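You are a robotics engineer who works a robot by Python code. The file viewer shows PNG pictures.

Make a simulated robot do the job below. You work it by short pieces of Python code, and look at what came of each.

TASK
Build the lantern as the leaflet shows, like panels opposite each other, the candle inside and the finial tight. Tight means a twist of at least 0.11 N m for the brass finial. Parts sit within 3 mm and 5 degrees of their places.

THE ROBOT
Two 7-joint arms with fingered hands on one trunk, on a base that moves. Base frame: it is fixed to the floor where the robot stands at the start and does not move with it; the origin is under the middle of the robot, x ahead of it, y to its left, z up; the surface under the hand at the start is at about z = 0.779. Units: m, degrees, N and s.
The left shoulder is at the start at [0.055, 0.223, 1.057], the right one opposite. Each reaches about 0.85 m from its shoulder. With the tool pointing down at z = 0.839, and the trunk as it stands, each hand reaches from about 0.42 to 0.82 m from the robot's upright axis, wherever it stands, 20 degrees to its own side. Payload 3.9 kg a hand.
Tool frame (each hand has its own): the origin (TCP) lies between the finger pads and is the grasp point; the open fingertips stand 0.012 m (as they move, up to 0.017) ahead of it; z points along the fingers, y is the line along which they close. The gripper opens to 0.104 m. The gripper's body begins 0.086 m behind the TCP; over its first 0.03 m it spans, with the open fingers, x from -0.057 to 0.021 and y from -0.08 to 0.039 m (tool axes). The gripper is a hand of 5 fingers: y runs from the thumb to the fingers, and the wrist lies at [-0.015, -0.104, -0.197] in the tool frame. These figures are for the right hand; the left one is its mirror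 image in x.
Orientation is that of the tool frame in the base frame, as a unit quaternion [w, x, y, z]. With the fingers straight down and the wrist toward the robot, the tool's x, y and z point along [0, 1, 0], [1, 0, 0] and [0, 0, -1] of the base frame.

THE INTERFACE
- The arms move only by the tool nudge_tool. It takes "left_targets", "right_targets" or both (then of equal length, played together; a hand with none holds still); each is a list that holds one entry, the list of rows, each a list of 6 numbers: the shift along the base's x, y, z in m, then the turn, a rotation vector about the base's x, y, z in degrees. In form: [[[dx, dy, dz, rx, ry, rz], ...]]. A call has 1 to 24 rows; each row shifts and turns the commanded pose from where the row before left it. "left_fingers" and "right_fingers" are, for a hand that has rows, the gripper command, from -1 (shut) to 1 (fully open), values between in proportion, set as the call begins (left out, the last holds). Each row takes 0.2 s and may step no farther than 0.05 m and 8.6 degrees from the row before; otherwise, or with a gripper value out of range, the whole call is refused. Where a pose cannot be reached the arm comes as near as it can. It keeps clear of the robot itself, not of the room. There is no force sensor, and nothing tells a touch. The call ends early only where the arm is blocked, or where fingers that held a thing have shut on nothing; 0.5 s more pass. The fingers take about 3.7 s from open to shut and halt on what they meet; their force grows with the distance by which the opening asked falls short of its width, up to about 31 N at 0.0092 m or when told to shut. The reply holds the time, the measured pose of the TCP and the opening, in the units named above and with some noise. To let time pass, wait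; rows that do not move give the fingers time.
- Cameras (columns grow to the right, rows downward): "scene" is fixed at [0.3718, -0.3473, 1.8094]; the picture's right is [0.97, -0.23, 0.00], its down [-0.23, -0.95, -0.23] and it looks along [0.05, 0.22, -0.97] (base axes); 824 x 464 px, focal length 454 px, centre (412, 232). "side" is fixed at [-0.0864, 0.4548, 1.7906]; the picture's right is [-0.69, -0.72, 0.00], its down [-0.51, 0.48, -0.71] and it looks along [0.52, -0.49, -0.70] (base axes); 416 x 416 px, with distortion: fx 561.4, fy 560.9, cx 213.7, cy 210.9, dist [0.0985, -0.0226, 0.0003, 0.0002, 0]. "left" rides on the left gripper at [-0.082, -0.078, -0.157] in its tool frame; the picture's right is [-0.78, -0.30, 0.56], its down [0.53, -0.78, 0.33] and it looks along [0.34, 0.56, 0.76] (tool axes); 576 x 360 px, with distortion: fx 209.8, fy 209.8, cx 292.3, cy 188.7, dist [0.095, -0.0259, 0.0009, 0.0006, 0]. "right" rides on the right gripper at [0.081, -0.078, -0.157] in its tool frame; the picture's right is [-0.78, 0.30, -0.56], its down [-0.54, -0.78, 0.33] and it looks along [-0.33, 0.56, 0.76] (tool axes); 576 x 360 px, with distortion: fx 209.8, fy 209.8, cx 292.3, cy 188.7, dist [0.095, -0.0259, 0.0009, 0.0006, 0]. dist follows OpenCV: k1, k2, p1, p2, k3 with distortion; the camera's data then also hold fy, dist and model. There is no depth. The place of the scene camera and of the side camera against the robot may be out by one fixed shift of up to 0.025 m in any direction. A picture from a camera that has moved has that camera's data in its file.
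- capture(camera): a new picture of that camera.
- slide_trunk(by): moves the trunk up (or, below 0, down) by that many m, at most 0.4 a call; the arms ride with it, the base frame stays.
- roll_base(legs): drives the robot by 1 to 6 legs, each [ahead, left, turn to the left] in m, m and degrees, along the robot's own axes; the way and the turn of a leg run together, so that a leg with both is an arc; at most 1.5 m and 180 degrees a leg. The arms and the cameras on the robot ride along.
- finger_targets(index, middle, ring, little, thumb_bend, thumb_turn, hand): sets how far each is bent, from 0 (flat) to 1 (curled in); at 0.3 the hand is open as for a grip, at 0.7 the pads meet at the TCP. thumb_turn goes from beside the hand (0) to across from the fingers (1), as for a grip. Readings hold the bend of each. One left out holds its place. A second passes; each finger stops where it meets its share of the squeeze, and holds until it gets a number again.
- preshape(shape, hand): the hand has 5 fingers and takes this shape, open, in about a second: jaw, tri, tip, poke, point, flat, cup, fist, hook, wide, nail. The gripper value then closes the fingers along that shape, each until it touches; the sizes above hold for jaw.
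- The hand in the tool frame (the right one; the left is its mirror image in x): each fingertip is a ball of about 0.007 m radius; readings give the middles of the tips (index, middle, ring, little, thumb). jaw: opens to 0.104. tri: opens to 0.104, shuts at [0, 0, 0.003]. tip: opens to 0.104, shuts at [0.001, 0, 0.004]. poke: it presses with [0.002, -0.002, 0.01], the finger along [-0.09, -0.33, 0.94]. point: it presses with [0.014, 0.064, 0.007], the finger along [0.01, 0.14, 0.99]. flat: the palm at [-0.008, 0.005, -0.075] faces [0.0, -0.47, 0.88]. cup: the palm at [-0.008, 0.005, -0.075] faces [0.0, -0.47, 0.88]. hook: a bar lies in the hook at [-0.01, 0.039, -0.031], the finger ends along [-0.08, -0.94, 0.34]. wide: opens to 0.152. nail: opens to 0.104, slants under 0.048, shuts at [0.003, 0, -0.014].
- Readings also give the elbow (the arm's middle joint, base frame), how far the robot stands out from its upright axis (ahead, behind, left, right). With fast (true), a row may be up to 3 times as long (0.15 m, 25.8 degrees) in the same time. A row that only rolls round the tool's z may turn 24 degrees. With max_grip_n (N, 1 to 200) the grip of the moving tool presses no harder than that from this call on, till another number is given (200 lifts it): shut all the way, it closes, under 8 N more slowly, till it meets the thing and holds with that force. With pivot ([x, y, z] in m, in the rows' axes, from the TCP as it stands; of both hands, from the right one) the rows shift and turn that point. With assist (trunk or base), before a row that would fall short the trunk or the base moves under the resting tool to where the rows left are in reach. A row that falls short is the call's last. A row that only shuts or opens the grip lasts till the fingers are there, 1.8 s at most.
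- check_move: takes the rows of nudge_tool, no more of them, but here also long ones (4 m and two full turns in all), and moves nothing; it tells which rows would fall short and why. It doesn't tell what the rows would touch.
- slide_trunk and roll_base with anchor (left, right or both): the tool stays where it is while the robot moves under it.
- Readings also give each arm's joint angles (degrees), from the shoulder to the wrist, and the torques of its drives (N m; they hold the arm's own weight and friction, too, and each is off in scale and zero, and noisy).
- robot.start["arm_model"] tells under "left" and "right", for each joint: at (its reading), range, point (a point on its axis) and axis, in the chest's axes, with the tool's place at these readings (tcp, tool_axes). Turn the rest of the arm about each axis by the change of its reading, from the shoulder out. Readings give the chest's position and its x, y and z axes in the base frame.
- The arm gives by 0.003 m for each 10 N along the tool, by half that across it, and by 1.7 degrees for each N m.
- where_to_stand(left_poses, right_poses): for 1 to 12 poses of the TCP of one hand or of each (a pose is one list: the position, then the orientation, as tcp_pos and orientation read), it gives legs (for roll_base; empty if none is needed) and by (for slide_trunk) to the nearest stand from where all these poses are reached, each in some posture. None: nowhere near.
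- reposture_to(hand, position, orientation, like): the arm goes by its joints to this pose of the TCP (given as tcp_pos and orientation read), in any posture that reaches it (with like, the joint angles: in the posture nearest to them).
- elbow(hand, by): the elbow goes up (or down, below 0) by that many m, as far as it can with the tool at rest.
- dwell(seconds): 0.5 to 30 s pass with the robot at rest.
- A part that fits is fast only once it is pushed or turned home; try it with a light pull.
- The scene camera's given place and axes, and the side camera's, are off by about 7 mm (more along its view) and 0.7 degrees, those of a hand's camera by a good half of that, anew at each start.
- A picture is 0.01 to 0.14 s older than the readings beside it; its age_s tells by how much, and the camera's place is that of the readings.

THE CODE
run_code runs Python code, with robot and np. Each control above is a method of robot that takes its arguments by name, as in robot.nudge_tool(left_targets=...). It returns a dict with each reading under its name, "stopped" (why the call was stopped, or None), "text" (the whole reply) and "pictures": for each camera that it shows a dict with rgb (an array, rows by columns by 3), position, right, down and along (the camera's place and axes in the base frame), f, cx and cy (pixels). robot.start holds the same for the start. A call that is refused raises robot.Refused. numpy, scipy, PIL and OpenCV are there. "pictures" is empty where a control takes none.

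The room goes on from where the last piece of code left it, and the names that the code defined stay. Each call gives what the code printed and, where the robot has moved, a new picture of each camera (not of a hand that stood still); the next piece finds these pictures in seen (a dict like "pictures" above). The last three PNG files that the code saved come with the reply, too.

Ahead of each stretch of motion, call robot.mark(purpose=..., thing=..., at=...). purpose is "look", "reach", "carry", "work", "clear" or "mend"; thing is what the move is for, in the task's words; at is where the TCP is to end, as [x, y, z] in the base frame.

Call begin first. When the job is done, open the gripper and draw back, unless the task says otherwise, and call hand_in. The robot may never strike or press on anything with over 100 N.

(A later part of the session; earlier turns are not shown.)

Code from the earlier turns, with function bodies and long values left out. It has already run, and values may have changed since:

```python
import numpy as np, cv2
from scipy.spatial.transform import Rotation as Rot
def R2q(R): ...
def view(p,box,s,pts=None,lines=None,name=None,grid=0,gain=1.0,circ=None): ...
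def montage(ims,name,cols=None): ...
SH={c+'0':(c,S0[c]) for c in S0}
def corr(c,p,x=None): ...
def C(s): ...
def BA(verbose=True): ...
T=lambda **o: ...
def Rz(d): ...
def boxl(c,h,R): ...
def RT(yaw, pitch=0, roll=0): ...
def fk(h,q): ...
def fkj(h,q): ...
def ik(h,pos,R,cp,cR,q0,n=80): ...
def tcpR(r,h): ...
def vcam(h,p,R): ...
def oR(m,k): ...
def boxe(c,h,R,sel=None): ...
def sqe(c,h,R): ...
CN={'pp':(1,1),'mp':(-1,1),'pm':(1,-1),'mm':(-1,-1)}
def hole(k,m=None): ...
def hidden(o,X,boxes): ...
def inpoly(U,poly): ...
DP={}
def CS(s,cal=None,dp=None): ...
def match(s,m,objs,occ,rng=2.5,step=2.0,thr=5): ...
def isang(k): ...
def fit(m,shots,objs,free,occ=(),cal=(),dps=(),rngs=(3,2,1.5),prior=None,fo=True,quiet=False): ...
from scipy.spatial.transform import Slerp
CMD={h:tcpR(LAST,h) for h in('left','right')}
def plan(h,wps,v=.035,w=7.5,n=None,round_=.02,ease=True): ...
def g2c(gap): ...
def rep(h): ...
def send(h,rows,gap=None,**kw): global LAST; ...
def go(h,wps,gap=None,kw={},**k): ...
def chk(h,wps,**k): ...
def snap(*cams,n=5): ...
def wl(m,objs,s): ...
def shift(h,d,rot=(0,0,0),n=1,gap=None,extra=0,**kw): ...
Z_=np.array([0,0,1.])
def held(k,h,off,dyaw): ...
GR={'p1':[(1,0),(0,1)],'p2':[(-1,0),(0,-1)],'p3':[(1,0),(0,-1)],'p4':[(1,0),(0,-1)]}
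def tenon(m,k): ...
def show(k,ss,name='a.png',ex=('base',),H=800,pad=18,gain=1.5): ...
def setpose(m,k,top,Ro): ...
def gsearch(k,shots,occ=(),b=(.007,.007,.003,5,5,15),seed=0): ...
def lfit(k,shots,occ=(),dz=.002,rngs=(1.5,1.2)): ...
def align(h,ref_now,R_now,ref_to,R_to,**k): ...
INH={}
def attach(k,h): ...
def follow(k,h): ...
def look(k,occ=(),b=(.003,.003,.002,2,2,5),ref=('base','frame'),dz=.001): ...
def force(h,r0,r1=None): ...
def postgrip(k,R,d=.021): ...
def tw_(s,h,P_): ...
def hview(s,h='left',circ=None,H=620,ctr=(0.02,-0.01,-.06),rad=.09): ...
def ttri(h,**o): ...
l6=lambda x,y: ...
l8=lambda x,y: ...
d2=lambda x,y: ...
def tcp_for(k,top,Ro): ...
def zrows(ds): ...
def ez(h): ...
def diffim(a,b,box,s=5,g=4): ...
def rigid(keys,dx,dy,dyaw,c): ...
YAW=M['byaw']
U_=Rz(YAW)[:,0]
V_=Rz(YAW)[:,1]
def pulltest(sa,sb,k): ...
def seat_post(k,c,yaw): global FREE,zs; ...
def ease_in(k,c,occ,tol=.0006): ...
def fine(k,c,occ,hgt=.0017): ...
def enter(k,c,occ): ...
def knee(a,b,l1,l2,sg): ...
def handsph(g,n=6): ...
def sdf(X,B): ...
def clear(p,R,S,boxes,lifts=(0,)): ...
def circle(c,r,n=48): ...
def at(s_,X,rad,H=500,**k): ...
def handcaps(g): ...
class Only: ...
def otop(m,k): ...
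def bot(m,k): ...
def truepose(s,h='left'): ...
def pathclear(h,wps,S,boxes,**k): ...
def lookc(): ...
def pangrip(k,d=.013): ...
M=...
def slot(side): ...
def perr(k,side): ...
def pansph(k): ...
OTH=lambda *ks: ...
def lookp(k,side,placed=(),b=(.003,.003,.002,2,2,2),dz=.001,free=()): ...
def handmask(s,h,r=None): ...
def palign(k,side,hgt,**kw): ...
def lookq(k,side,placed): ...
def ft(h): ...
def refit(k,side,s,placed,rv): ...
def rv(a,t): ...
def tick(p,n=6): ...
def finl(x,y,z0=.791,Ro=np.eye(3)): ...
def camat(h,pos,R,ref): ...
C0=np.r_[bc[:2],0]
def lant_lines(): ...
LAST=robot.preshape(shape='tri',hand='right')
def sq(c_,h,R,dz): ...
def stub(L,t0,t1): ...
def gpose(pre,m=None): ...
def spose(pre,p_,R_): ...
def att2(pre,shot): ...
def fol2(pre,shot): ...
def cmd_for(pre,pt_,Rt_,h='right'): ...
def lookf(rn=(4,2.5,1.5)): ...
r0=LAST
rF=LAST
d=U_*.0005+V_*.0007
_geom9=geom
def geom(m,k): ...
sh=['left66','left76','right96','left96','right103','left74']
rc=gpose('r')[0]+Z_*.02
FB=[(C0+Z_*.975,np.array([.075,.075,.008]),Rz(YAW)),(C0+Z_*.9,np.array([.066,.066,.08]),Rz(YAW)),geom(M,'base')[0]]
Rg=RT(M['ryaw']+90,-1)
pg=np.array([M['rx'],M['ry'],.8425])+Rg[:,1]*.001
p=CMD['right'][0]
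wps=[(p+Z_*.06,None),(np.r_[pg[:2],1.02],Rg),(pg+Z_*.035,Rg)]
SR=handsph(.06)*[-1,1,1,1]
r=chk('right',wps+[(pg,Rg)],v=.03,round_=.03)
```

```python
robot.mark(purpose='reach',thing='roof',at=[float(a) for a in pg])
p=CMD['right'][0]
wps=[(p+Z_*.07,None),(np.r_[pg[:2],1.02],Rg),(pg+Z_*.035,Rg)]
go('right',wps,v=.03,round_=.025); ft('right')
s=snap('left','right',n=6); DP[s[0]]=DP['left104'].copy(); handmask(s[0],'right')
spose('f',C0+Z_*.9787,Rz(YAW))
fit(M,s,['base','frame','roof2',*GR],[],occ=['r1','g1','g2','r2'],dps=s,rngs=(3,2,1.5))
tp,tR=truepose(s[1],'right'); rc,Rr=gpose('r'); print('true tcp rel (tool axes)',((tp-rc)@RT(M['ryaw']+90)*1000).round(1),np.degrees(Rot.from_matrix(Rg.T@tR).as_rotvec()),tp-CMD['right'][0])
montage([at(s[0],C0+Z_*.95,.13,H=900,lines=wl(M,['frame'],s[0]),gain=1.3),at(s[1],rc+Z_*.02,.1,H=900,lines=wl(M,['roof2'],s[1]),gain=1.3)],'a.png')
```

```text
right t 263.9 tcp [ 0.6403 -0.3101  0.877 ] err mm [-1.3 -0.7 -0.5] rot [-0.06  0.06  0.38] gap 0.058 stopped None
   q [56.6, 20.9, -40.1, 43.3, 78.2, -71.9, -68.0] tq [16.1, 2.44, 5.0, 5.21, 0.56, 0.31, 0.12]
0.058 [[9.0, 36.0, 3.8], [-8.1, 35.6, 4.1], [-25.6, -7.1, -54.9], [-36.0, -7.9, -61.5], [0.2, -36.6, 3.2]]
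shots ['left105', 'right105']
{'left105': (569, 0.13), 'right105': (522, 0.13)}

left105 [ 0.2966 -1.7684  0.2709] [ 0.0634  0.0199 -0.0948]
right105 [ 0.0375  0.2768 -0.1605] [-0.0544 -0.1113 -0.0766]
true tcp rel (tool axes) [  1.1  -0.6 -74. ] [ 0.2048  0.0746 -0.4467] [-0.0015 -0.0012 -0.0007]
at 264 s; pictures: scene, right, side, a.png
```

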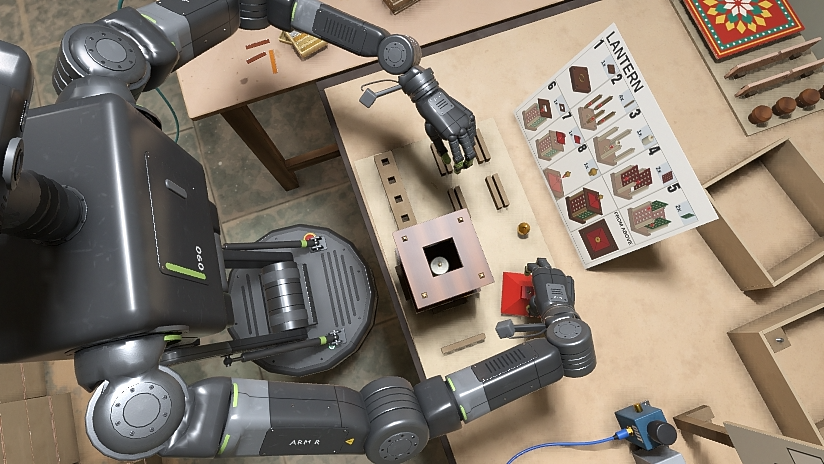

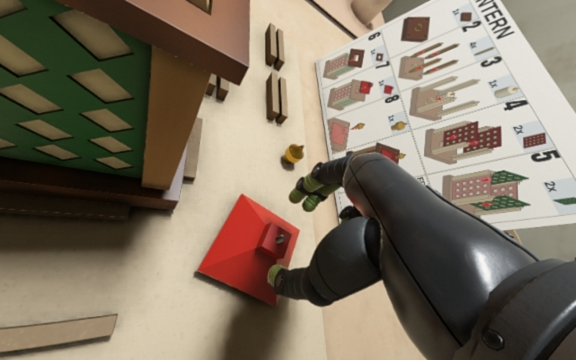

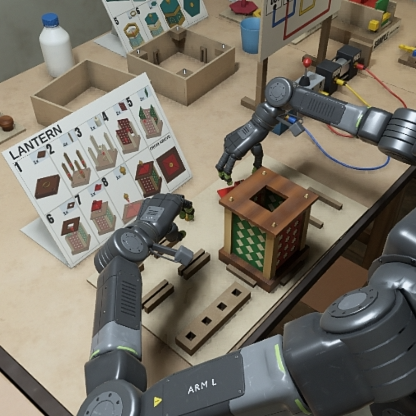

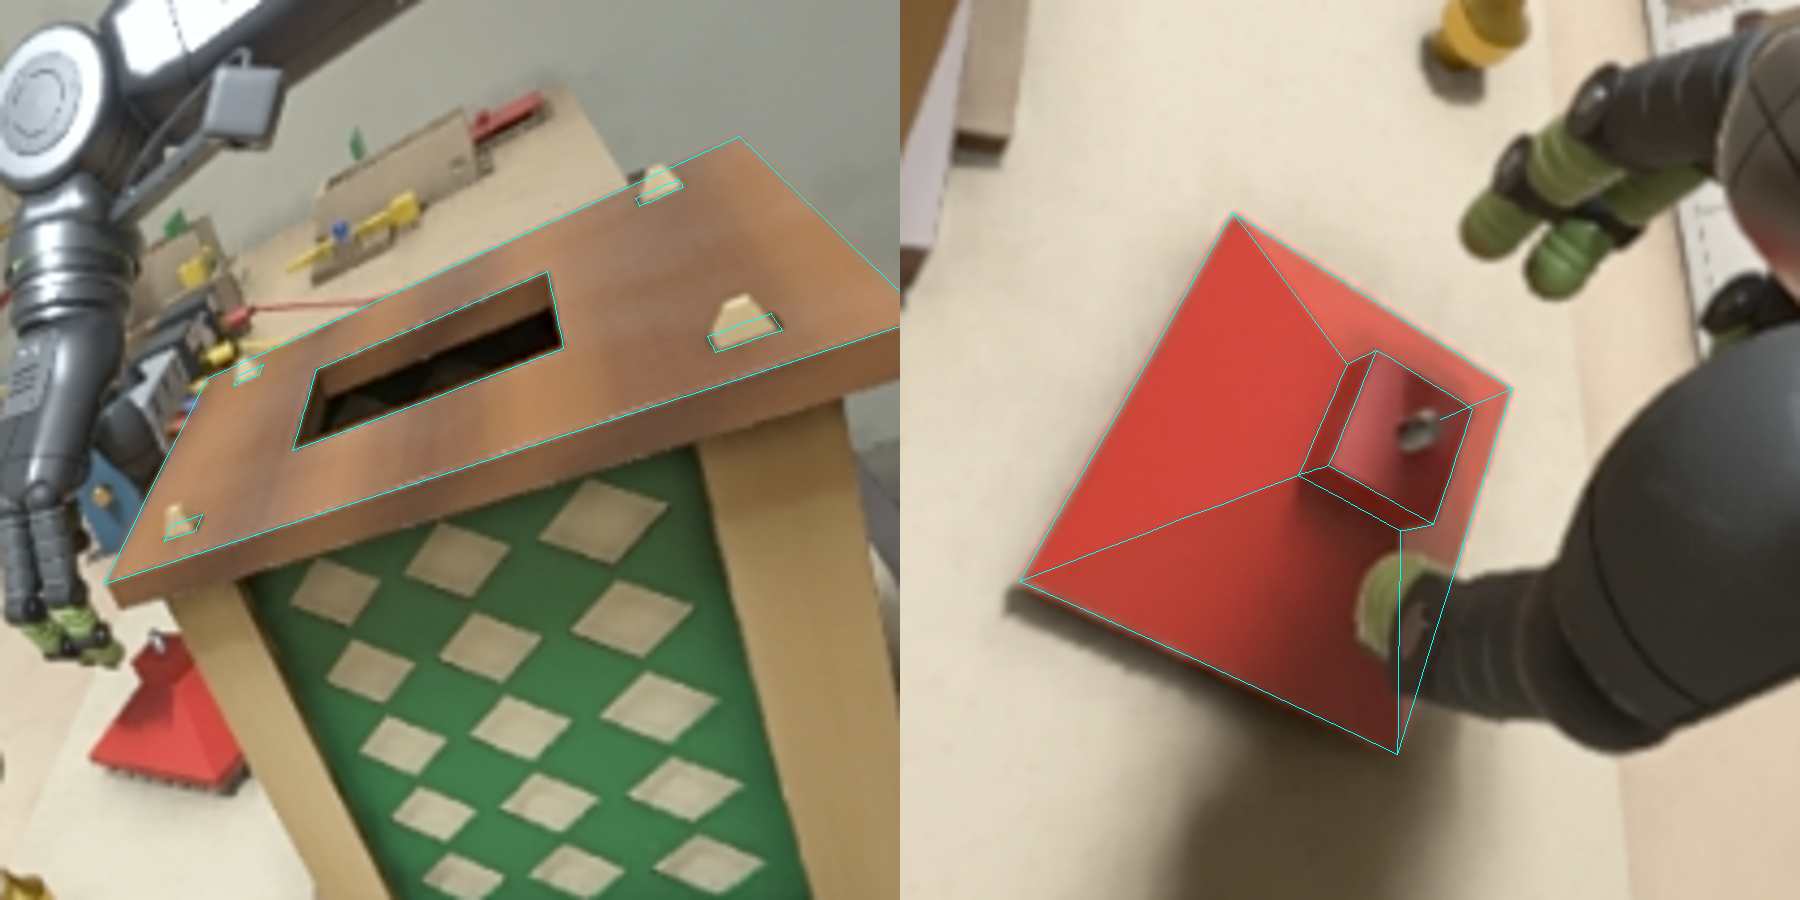

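```python
pg2=CMD['right'][0]-Z_*.0328-Rg[:,0]*.0006+Rg[:,1]*.0008
go('right',[(pg2,Rg)],v=.011,gap=.042)
s=snap('right',n=6)
fit(M,s,['base','frame','roof2',*GR],[],occ=['r1','g1','g2','r2'],dps=s,rngs=(3,2,1.5),quiet=True)
tp,tR=truepose(s[0],'right'); rel=(tp-rc)@RT(M['ryaw']+90)*1000; print('true tcp rel',rel.round(1),np.degrees(Rot.from_matrix(Rg.T@tR).as_rotvec()))
if abs(rel[2]+41.3)<1.8 and abs(rel[0])<1.8:
    send('right',[[0.]*6],gap=0,max_grip_n=12); ft('right')
    s+=snap('right',n=6); DP[s[1]]=DP[s[0]]
montage([at(a,rc+Z_*.02,.08,H=900,lines=wl(M,['roof2'],a),gain=1.3) for a in s],'a.png')
```

```text
right t 265.3 tcp [ 0.642  -0.3087  0.8462] err mm [-0.5  0.2  1.5] rot [-0.15  0.2   0.38] gap 0.0425 stopped None
   q [56.2, 18.1, -39.6, 36.1, 78.3, -69.2, -73.6] tq [16.41, 2.79, 4.14, 5.07, 0.73, 0.18, -0.05]
shots ['right106']
true tcp rel [  0.5   1.7 -42.9] [ 0.2848  0.0965 -0.4147]
right t 267.3 tcp [ 0.642  -0.3091  0.8459] err mm [-0.5 -0.2  1.2] rot [-0.06  0.06  0.38] gap 0.0217 stopped None
   q [56.2, 18.2, -39.6, 36.0, 78.3, -69.2, -73.7] tq [16.36, 2.5, 4.42, 5.5, 0.65, 0.13, 0.07]
0.0217 [[8.9, 17.1, 4.3], [-9.1, 15.8, 3.5], [-24.9, -6.8, -60.8], [-36.1, -7.5, -65.8], [-0.1, -19.3, 2.3]]
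shots ['right107']
at 267 s; pictures: scene, right, side, a.png
```

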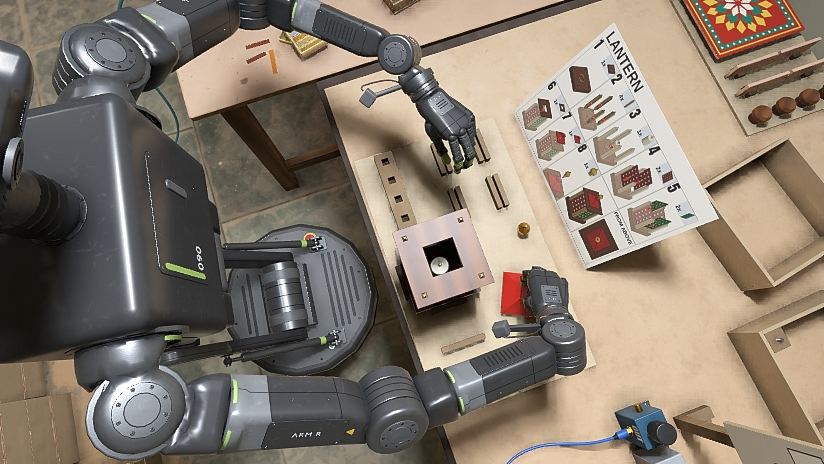

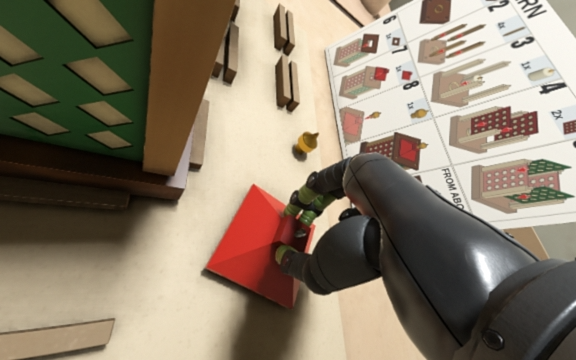

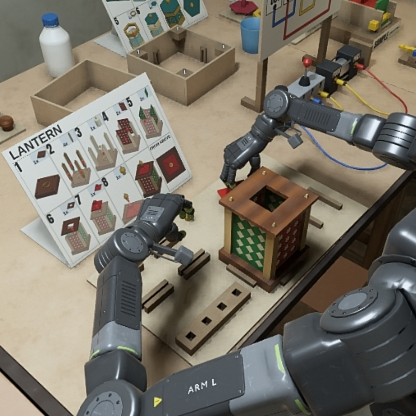

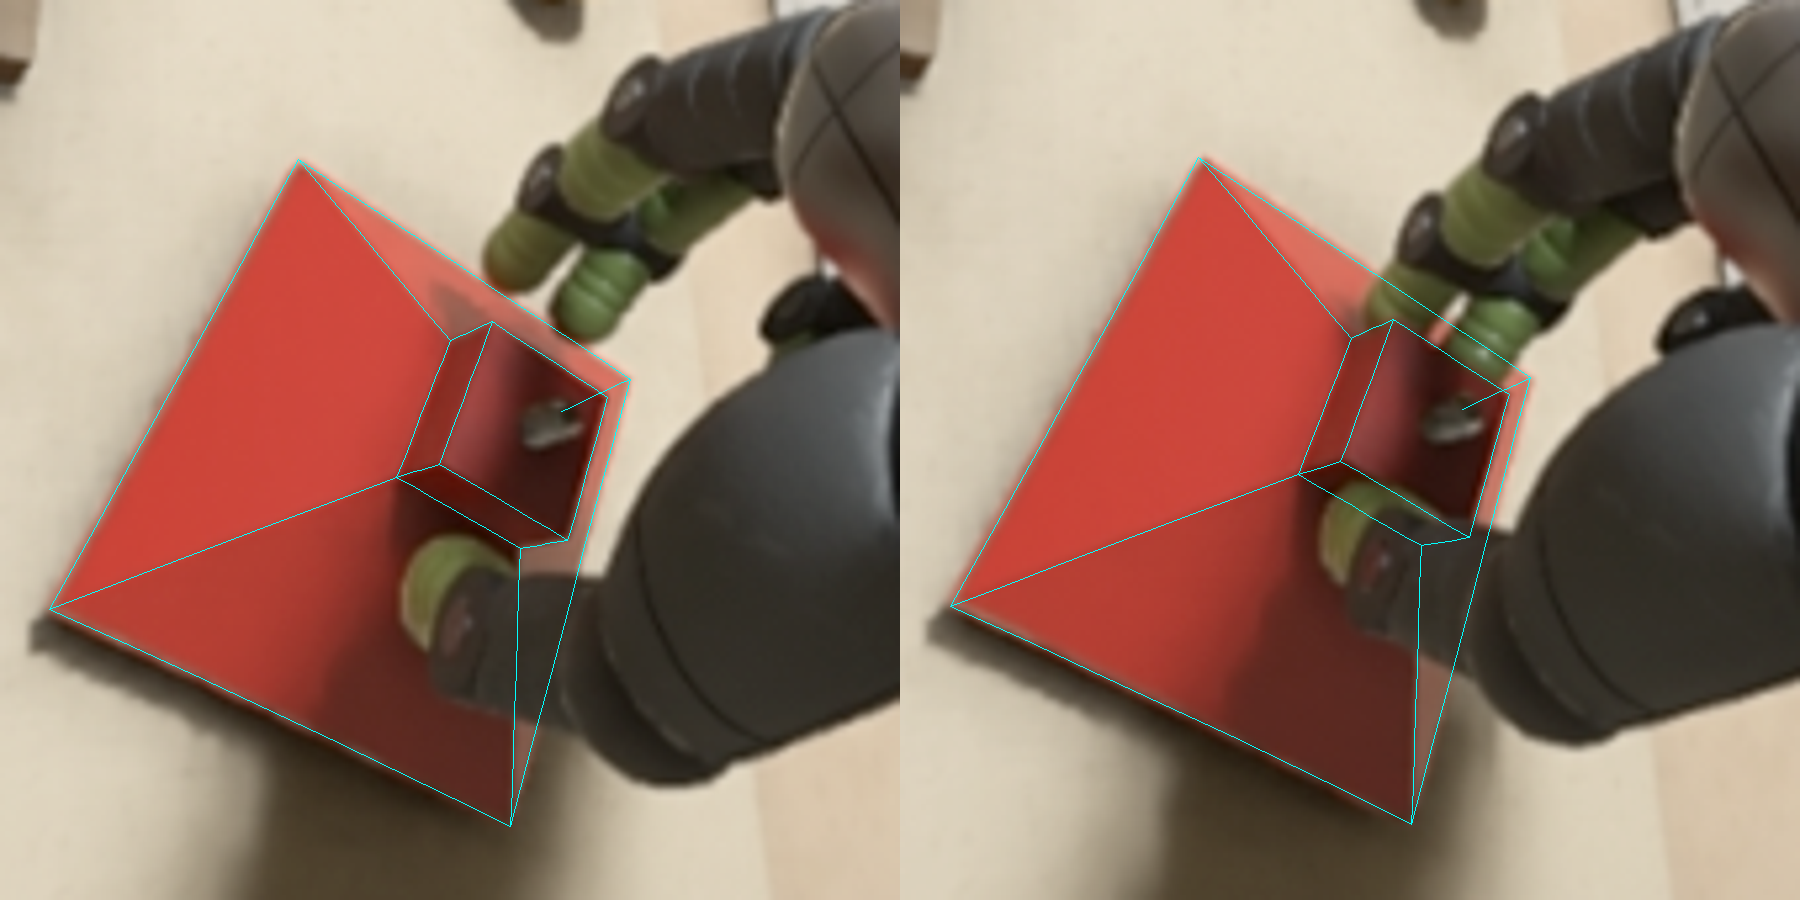

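```python
att2('r','right107'); print(INH['r'][0])
pt,Rt=cmd_for('r',C0+Z_*.9987,Rz(YAW)); print(pt)
p=CMD['right'][0]
Rm=Slerp([0,1],Rot.from_matrix([Rg,Rt]))
wps=[(p+Z_*.04,None),(np.r_[p[:2],1.085],Rm(.3).as_matrix()),(np.r_[pt[:2],1.08],Rt),(pt,Rt)]
RS=np.array([np.r_[INH['r'][0]+INH['r'][1]@[x,y,-.01],.002] for x in np.linspace(-.046,.046,9) for y in np.linspace(-.046,.046,9)])
m=pathclear('right',wps,np.r_[RS,handsph(.026)*[-1,1,1,1]],FB,v=.025,round_=.03); r=chk('right',wps,v=.025,round_=.03)
assert m>=2 and 'every row' in r['text']
robot.mark(purpose='carry',thing='roof',at=[float(a) for a in pt-Z_*.016])
go('right',wps,v=.025,round_=.03); ft('right')
RK=['rx','ry','rz','ryaw','ra','rb']
def lookr(rn=(4,2.5,1.5)):
    s=snap('left','right',n=6); DP[s[0]]=DP['left105'].copy(); fol2('r',s[1]); handmask(s[0],'right')
    fit(M,s,['base','frame',*GR],[],occ=['roof','roof2','r1','g1','g2','r2'],dps=s,rngs=(3,2,1.5),quiet=True); fol2('r',s[1])
    M.update(fit(M,s,['roof2'],RK,rngs=rn)); att2('r',s[1])
    p_,R_=gpose('r'); print('roof bottom err',((p_-R_[:,2]*.012-C0-Z_*.9787)@Rz(YAW)*1000).round(1),np.degrees(Rot.from_matrix(Rz(YAW).T@R_).as_rotvec()).round(2))
    montage([at(a,C0+Z_*.99,.1,H=900,lines=wl(M,['frame','roof2'],a),gain=1.3) for a in s],'a.png'); return s
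s=lookr()
```

```text
[-0.0004 -0.0019  0.0426]
[ 0.4708 -0.2115  1.0406]
clearance mm [47, 47, 53, 59, 59, 59, 52, 47, 48, 56, 57, 48, 45, 45, 44, 43, 43, 40, 28, 11, 2]
21 every row is in reach
right fingertips at the last pose, as now bent (base frame): [[0.46, -0.195, 1.037], [0.478, -0.194, 1.037], [0.496, -0.217, 1.101], [0.507, -0.216, 1.107], [0.472, -0.231, 1.038]]
right t 272.0 tcp [ 0.4703 -0.2115  1.041 ] err mm [-0.5 -0.   0.4] rot [ 0.03 -0.04  0.07] gap 0.0213 stopped None
   q [53.9, 30.1, -39.9, 97.9, 87.0, -92.5, -41.8] tq [13.99, 2.07, 7.09, 3.67, 0.62, 0.62, 0.0]
0.0213 [[8.9, 17.1, 4.3], [-7.7, 16.3, 3.9], [-25.5, -4.1, -64.6], [-37.1, -5.0, -70.3], [-0.1, -19.3, 2.3]]
shots ['left108', 'right108']
{'left108': (137, 0.1), 'right108': (194, 0.16)}
rx 471.8±0.1; ry -213.2±0.1; rz 999.7±0.1; ryaw 5.15±0.13; ra -0.28±0.15; rb 0.20±0.16
roof bottom err [ 1.4 -0.1  9. ] [-0.28  0.2   0.17]
at 272 s; pictures: scene, right, side, a.png
```

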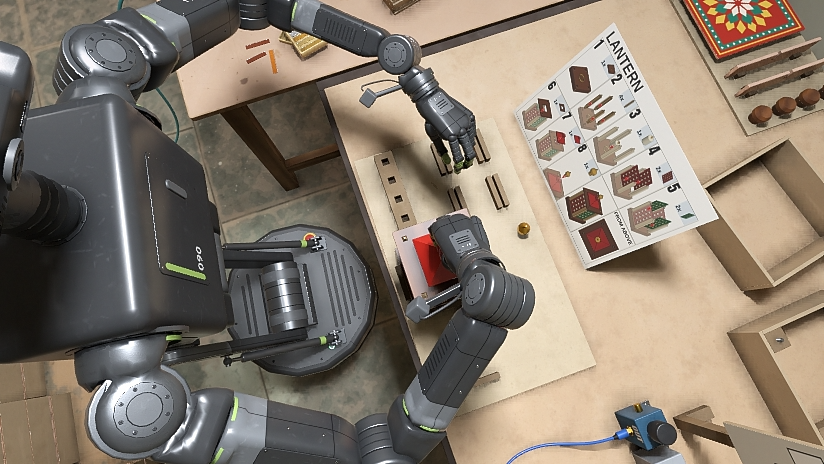

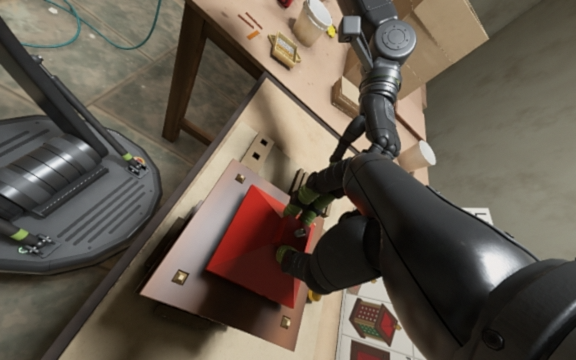

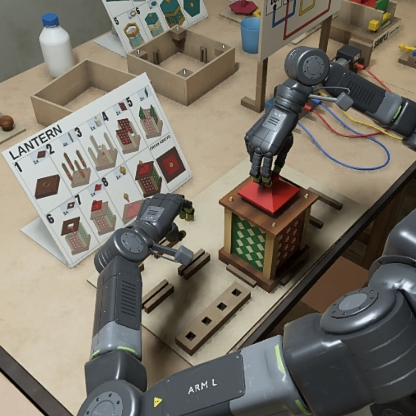

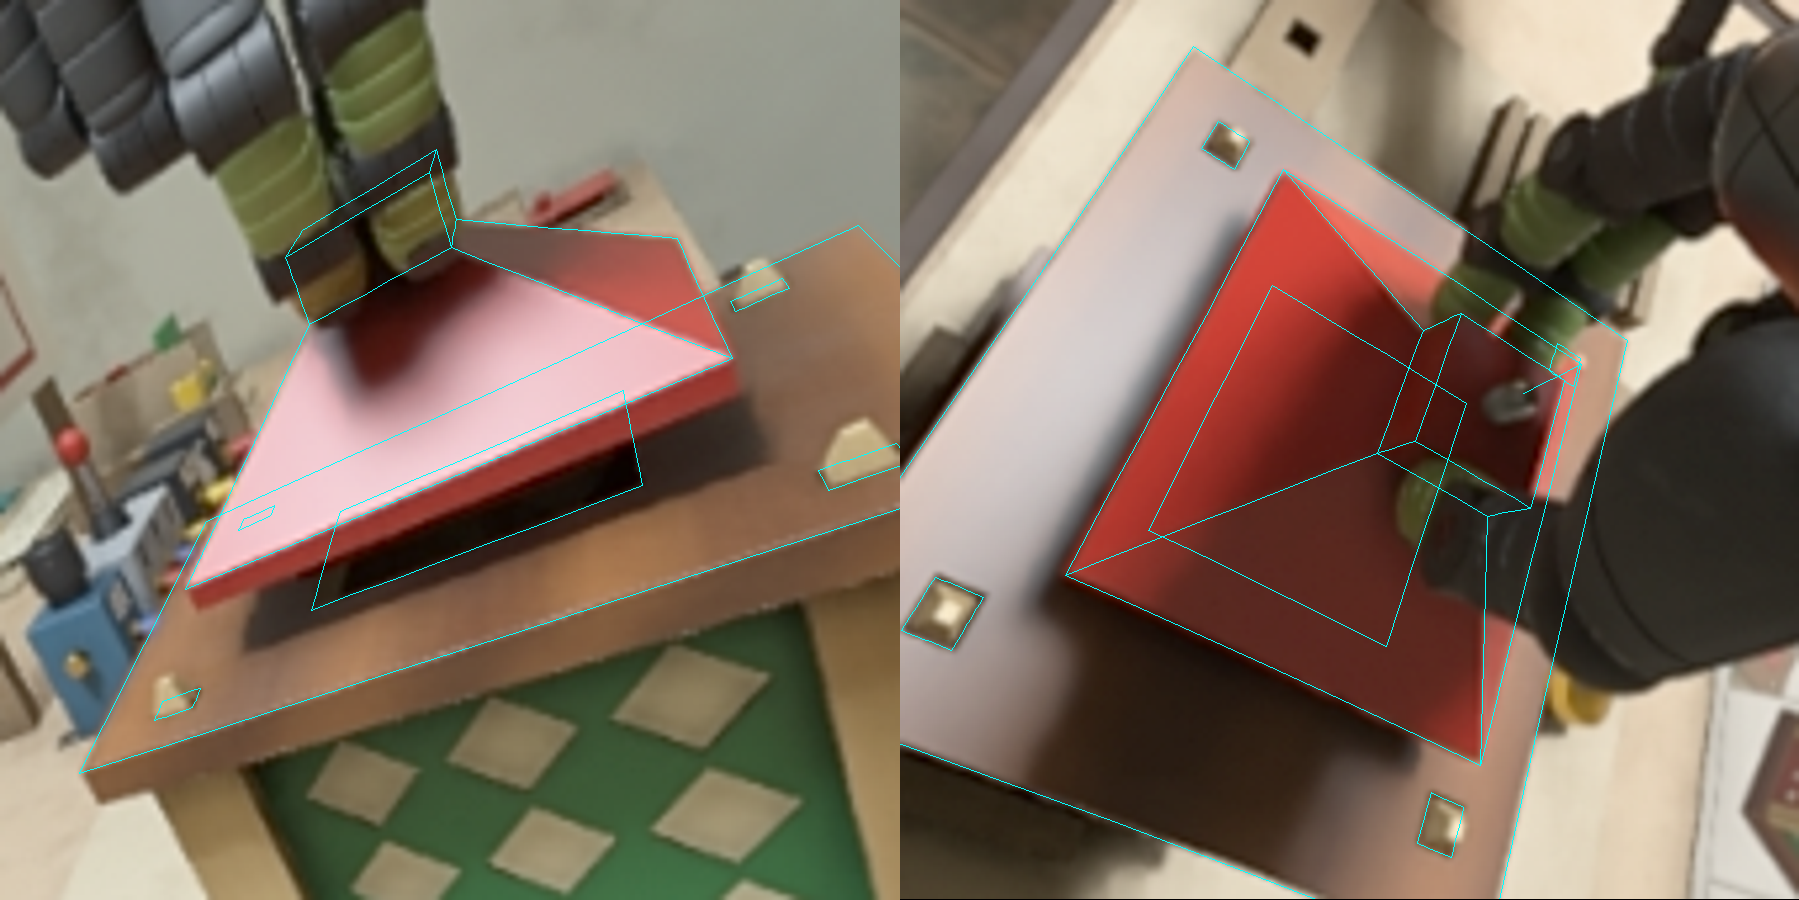

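```python
r0=LAST; rF=LAST
d=-U_*.0011
send('right',[[float(d[0]),float(d[1]),-.002,.15,-.1,-.1]]+zrows([-.003,-.003]))
print(ez('right')); F=force('right',r0); ft('right')
s=lookr((3,2,1.5))
```

```text
right t 272.8 tcp [ 0.4701 -0.2125  1.033 ] err mm [ 0.4 -0.9  0.4] rot [-0.12  0.06  0.17] gap 0.0213 stopped None
   q [53.0, 30.3, -40.0, 98.1, 86.6, -91.9, -42.2] tq [13.68, 2.43, 6.79, 3.13, 0.59, 0.62, 0.02]
0.0004277502145215717
   ext F [-0.8  0.3  1.2] T [-0.17 -0.17 -0.04]
0.0213 [[8.9, 17.1, 4.3], [-7.7, 16.3, 3.9], [-25.5, -4.1, -64.6], [-37.1, -5.0, -70.3], [-0.1, -19.3, 2.3]]
shots ['left109', 'right109']
{'left109': (109, 0.1), 'right109': (192, 0.19)}
rx 469.9±0.1; ry -214.6±0.1; rz 992.8±0.1; ryaw 4.60±0.13; ra 0.14±0.15; rb 0.37±0.18
roof bottom err [-0.7 -1.2  2.1] [ 0.15  0.37 -0.37]
at 273 s; pictures: scene, right, side, a.png
```

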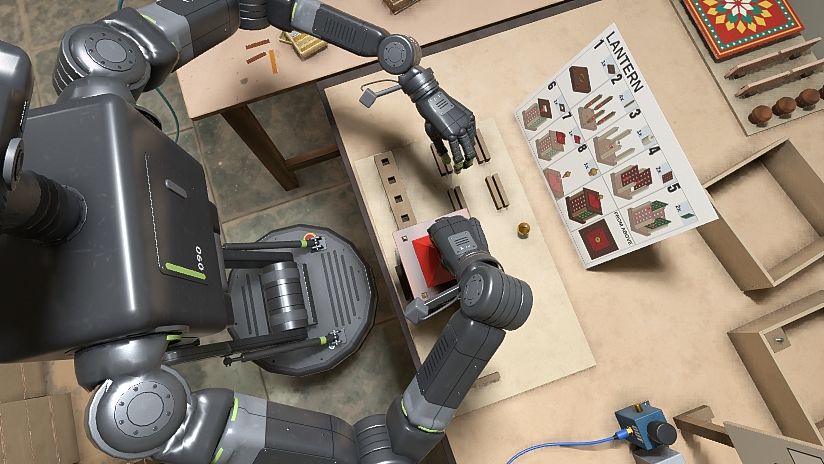

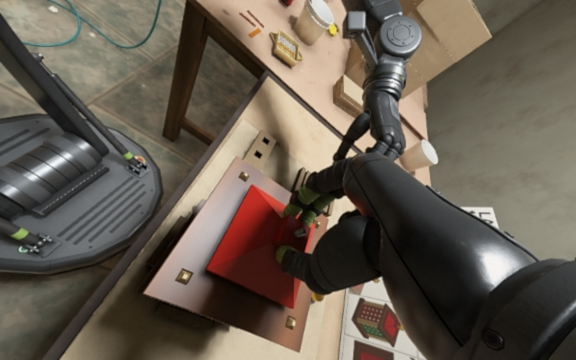

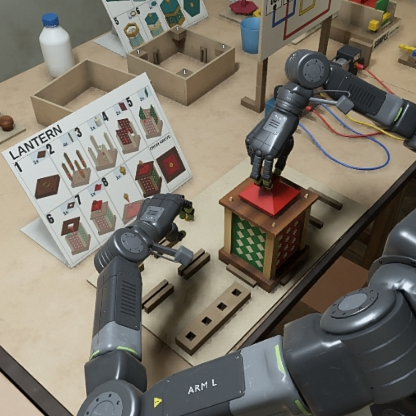

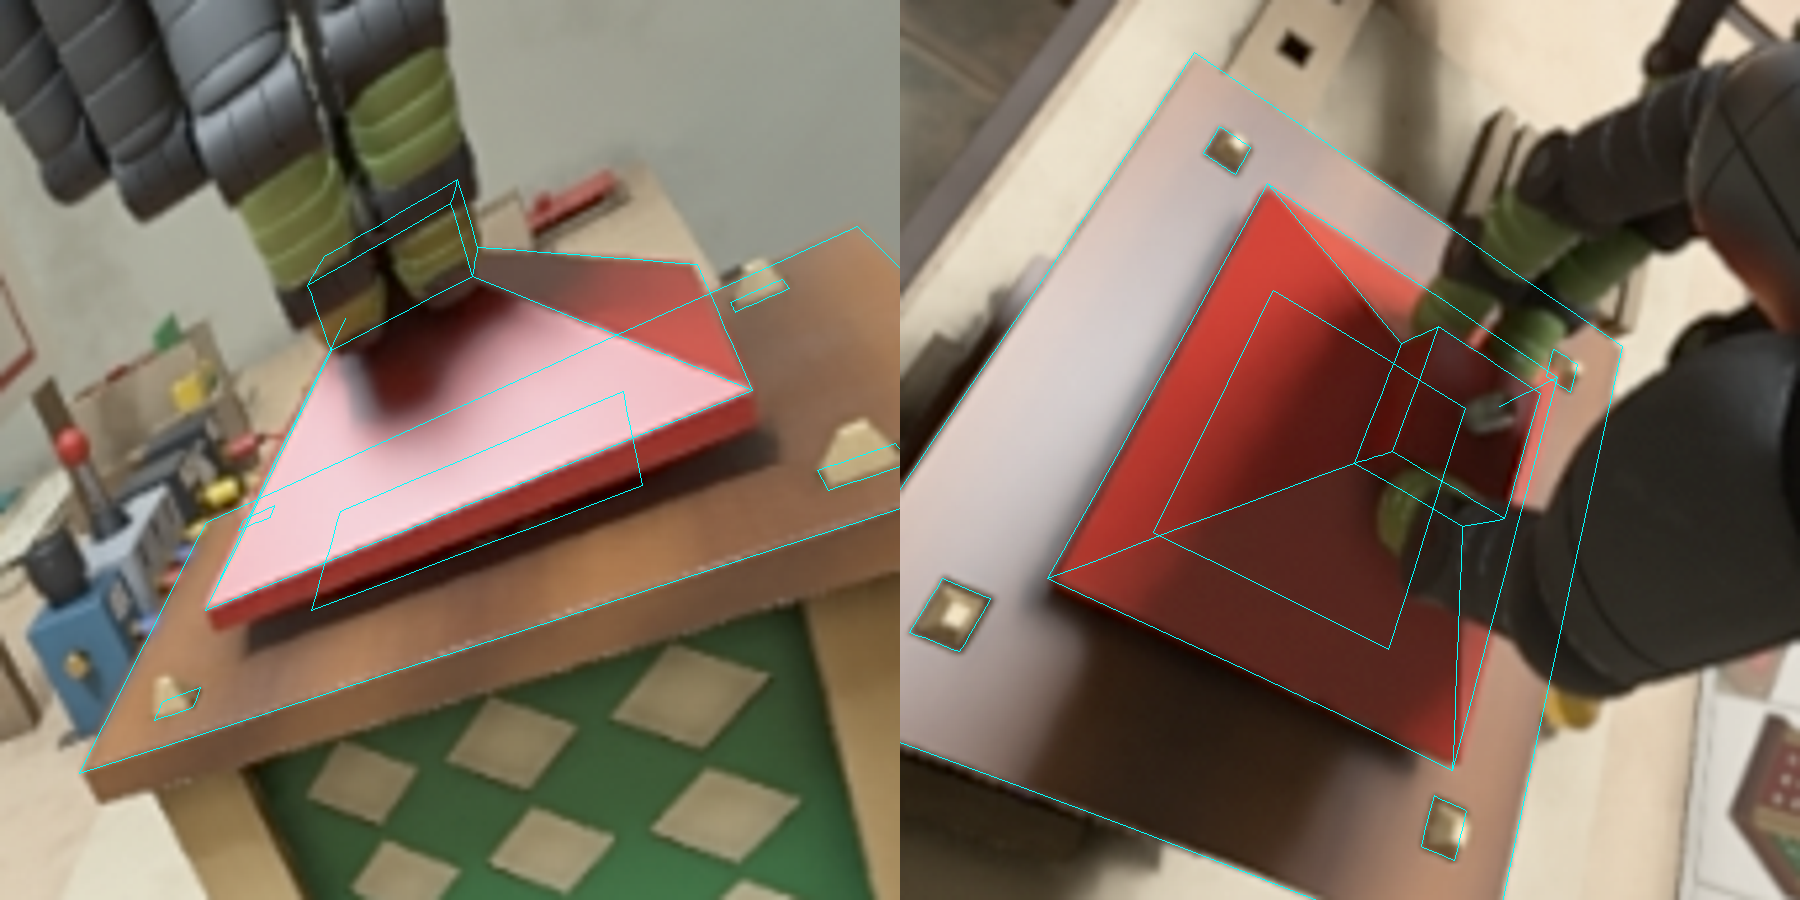

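```python
r0=LAST
d=U_*.0005+V_*.001
send('right',[[float(d[0]),float(d[1]),-.0005,0,0,.2]]+zrows([-.001,-.002,-.002]))
print(ez('right')); F=force('right',r0); ft('right')
s=lookr((3,2,1.5))
```

```text
right t 274.0 tcp [ 0.4713 -0.2114  1.0282] err mm [ 1.1 -0.9  1.1] rot [-0.12  0.06 -0.03] gap 0.0213 stopped None
   q [52.5, 30.2, -40.3, 97.9, 86.2, -91.4, -42.7] tq [13.43, 2.22, 6.59, 3.84, 0.6, 0.57, 0.01]
0.0011277502145214946
   ext F [ 1.6 -0.7 -0.1] T [0.17 0.29 0.11]
0.0213 [[8.9, 17.1, 4.3], [-7.7, 16.3, 3.9], [-25.5, -4.1, -64.6], [-37.1, -5.0, -70.3], [-0.1, -19.3, 2.3]]
shots ['left110', 'right110']
{'left110': (110, 0.1), 'right110': (194, 0.23)}
rx 470.6±0.1; ry -213.1±0.1; rz 986.6±0.1; ryaw 4.63±0.13; ra 0.16±0.16; rb 0.38±0.18
roof bottom err [ 0.1  0.3 -4.1] [ 0.16  0.37 -0.34]
at 274 s; pictures: scene, right, side, a.png
```

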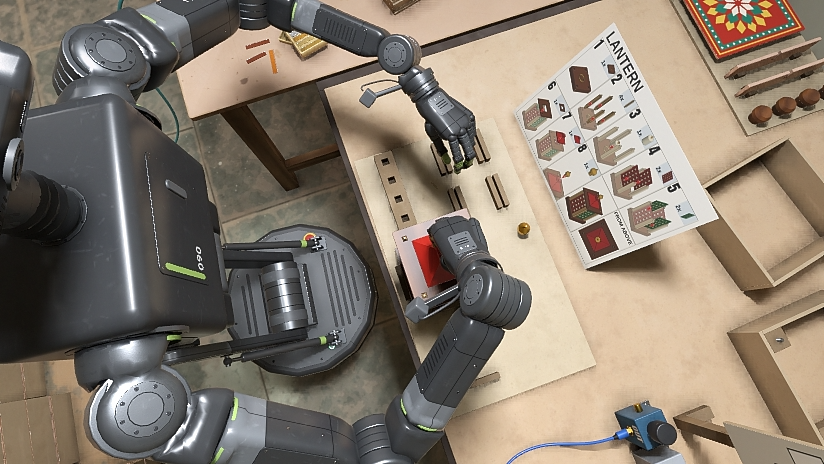

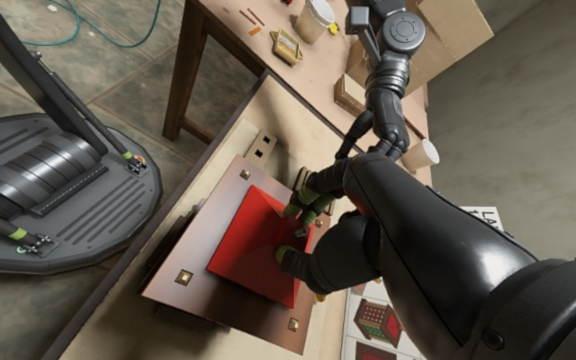

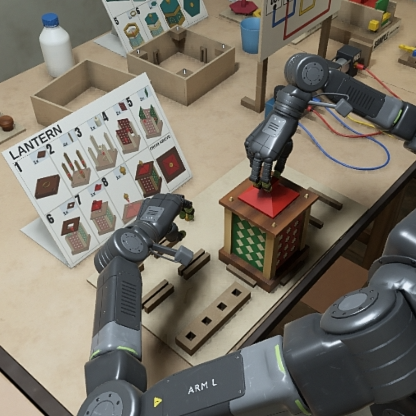

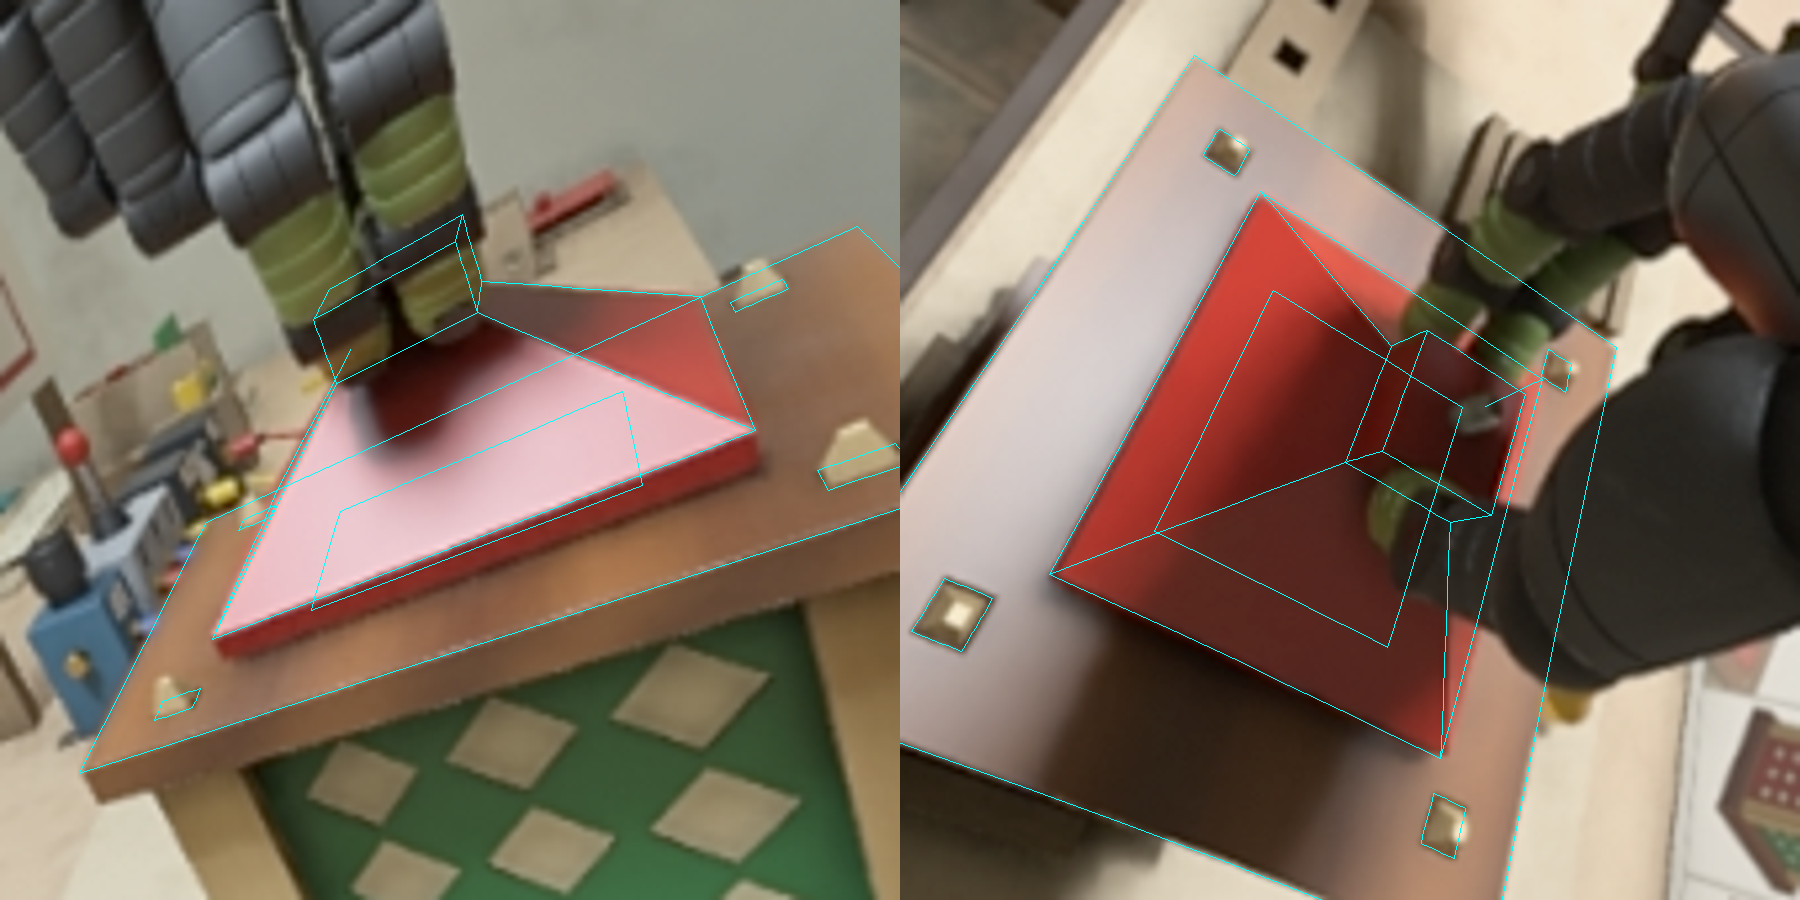

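```python
r0=LAST
robot.mark(purpose='work',thing='roof',at=[float(a) for a in CMD['right'][0]-Z_*.003])
send('right',zrows([-.002,-.002,-.0015,-.001]))
print(ez('right')); F=force('right',r0); ft('right')
s=lookr((3,2,1.5))
```

```text
right t 275.1 tcp [ 0.4695 -0.2115  1.0249] err mm [-0.7 -1.   4.3] rot [ 0.   -0.05  0.08] gap 0.0211 stopped None
   q [52.2, 30.2, -40.3, 97.8, 85.9, -91.0, -43.0] tq [11.1, 1.84, 4.58, 2.28, 0.18, 0.15, -0.05]
0.004327750214521364
   ext F [-1.7 -0.8  6.4] T [ 0.07 -0.37 -0.22]
0.0211 [[9.4, 16.2, 3.7], [-7.7, 16.3, 3.9], [-25.5, -4.1, -64.6], [-37.1, -5.0, -70.3], [-0.1, -19.3, 2.3]]
shots ['left111', 'right111']
{'left111': (107, 0.13), 'right111': (189, 0.22)}
rx 470.5±0.1; ry -212.9±0.1; rz 984.5±0.1; ryaw 4.25±0.14; ra 0.38±0.16; rb 0.26±0.19
roof bottom err [ 0.1  0.5 -6.2] [ 0.38  0.26 -0.72]
at 275 s; pictures: scene, side, a.png
```

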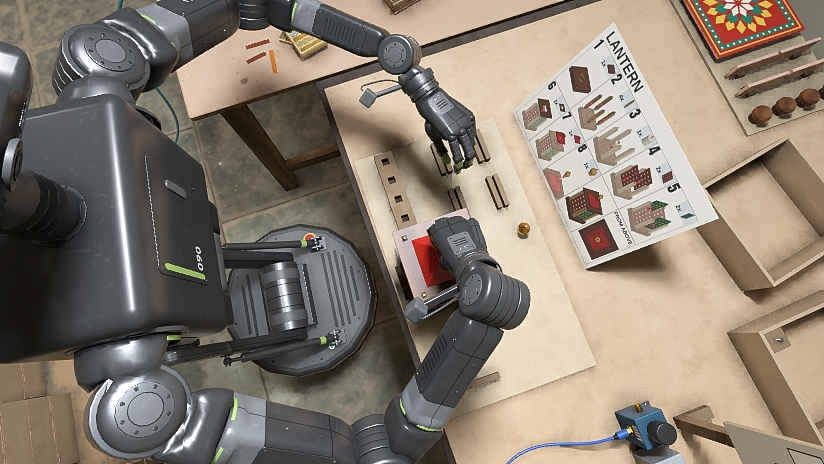

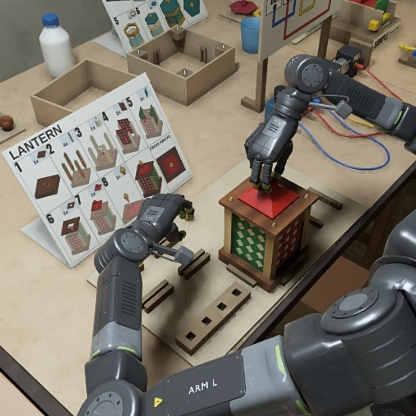

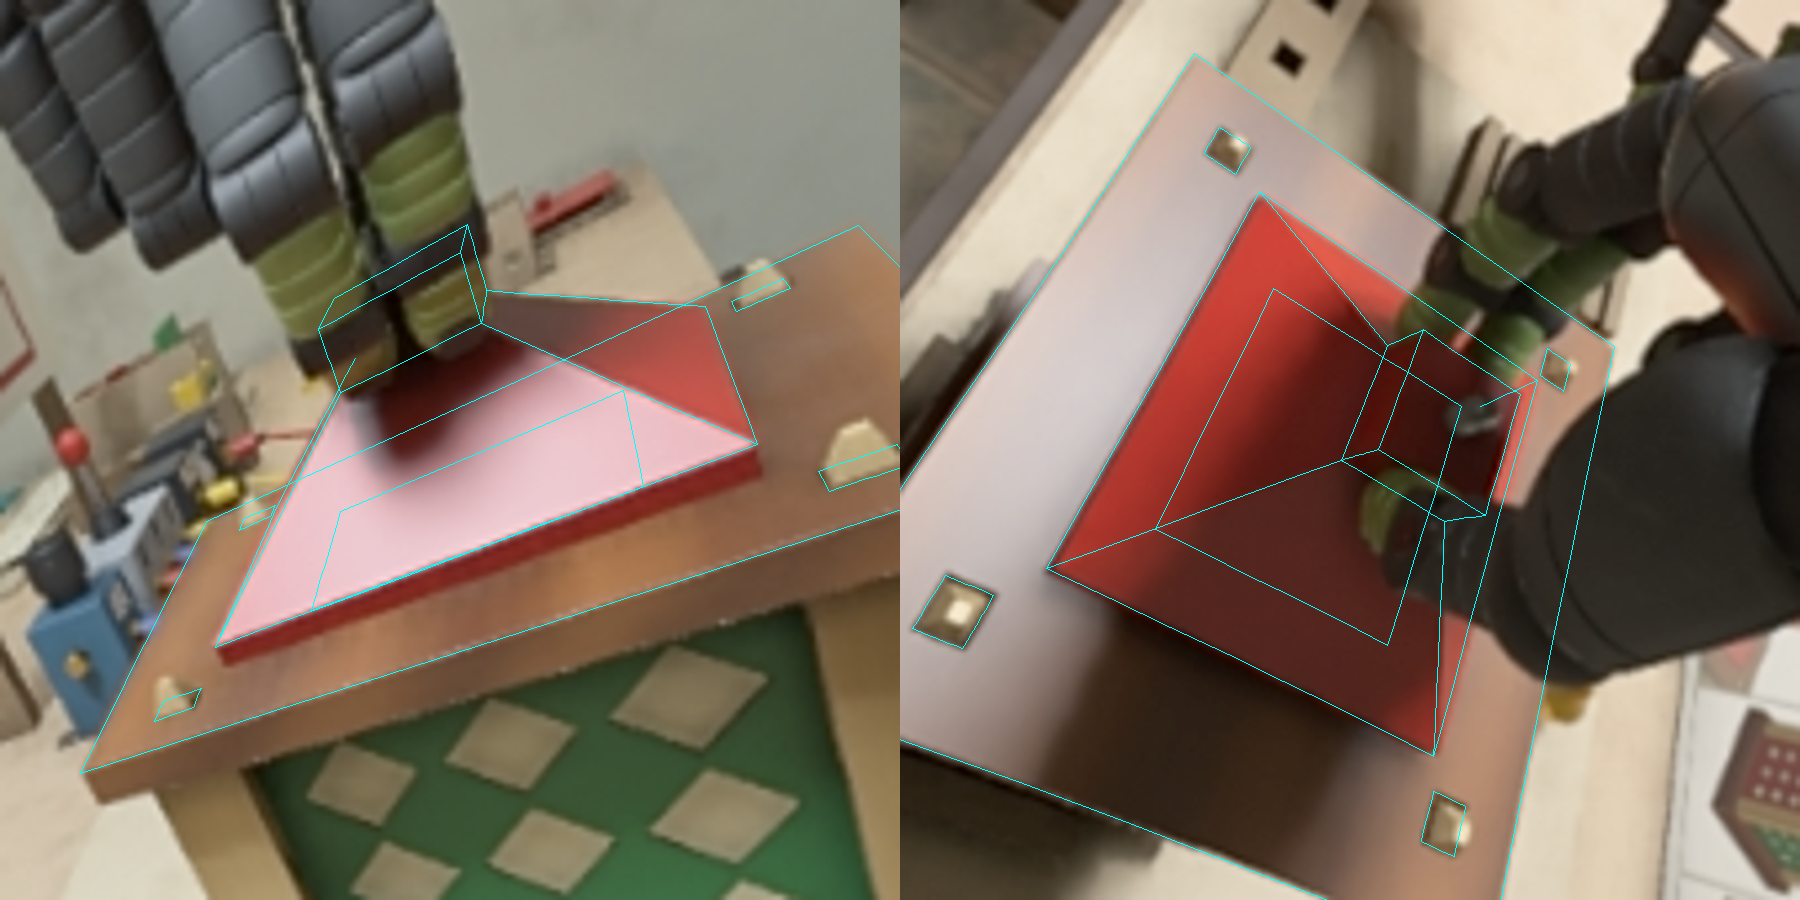

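```python
s=snap('side','scene',n=10)
bx=np.array(LAST['robot x, y, heading'][:2])
L=circle(np.r_[bx,.22],.31)+circle(np.r_[bx+[.1,0],.22],.31)
montage([view(CS(s[0]),(230,180,416,416),4,gain=2.5),view(CS(s[1]),(180,60,520,464),2,lines=L,gain=1.4)],'a.png')
print([k_ for k_ in SH if k_.startswith('side')])
montage([view(CS(a),(0,0,416,416),2,gain=2.2) for a in('side0','side68')],'b.png')
fin=np.array([.684,-.1685,.8145])
for y in(-80,-90):
    print(robot.where_to_stand(left_poses=[[*map(float,fin),*map(float,R2q(RT(y)))]])['text'])
```

```text
shots ['side112', 'scene112']
['side0', 'side1', 'side2', 'side3', 'side6', 'side7', 'side12', 'side17', 'side18', 'side21', 'side22', 'side56', 'side57', 'side61', 'side67', 'side68', 'side95', 'side96', 'side112']
legs: [[0.15, -0.075, 0.0]]
by: -0.1
legs: [[0.225, -0.075, 0.0]]
by: 0.0
at 275 s; pictures: scene, side, a.png, b.png
```

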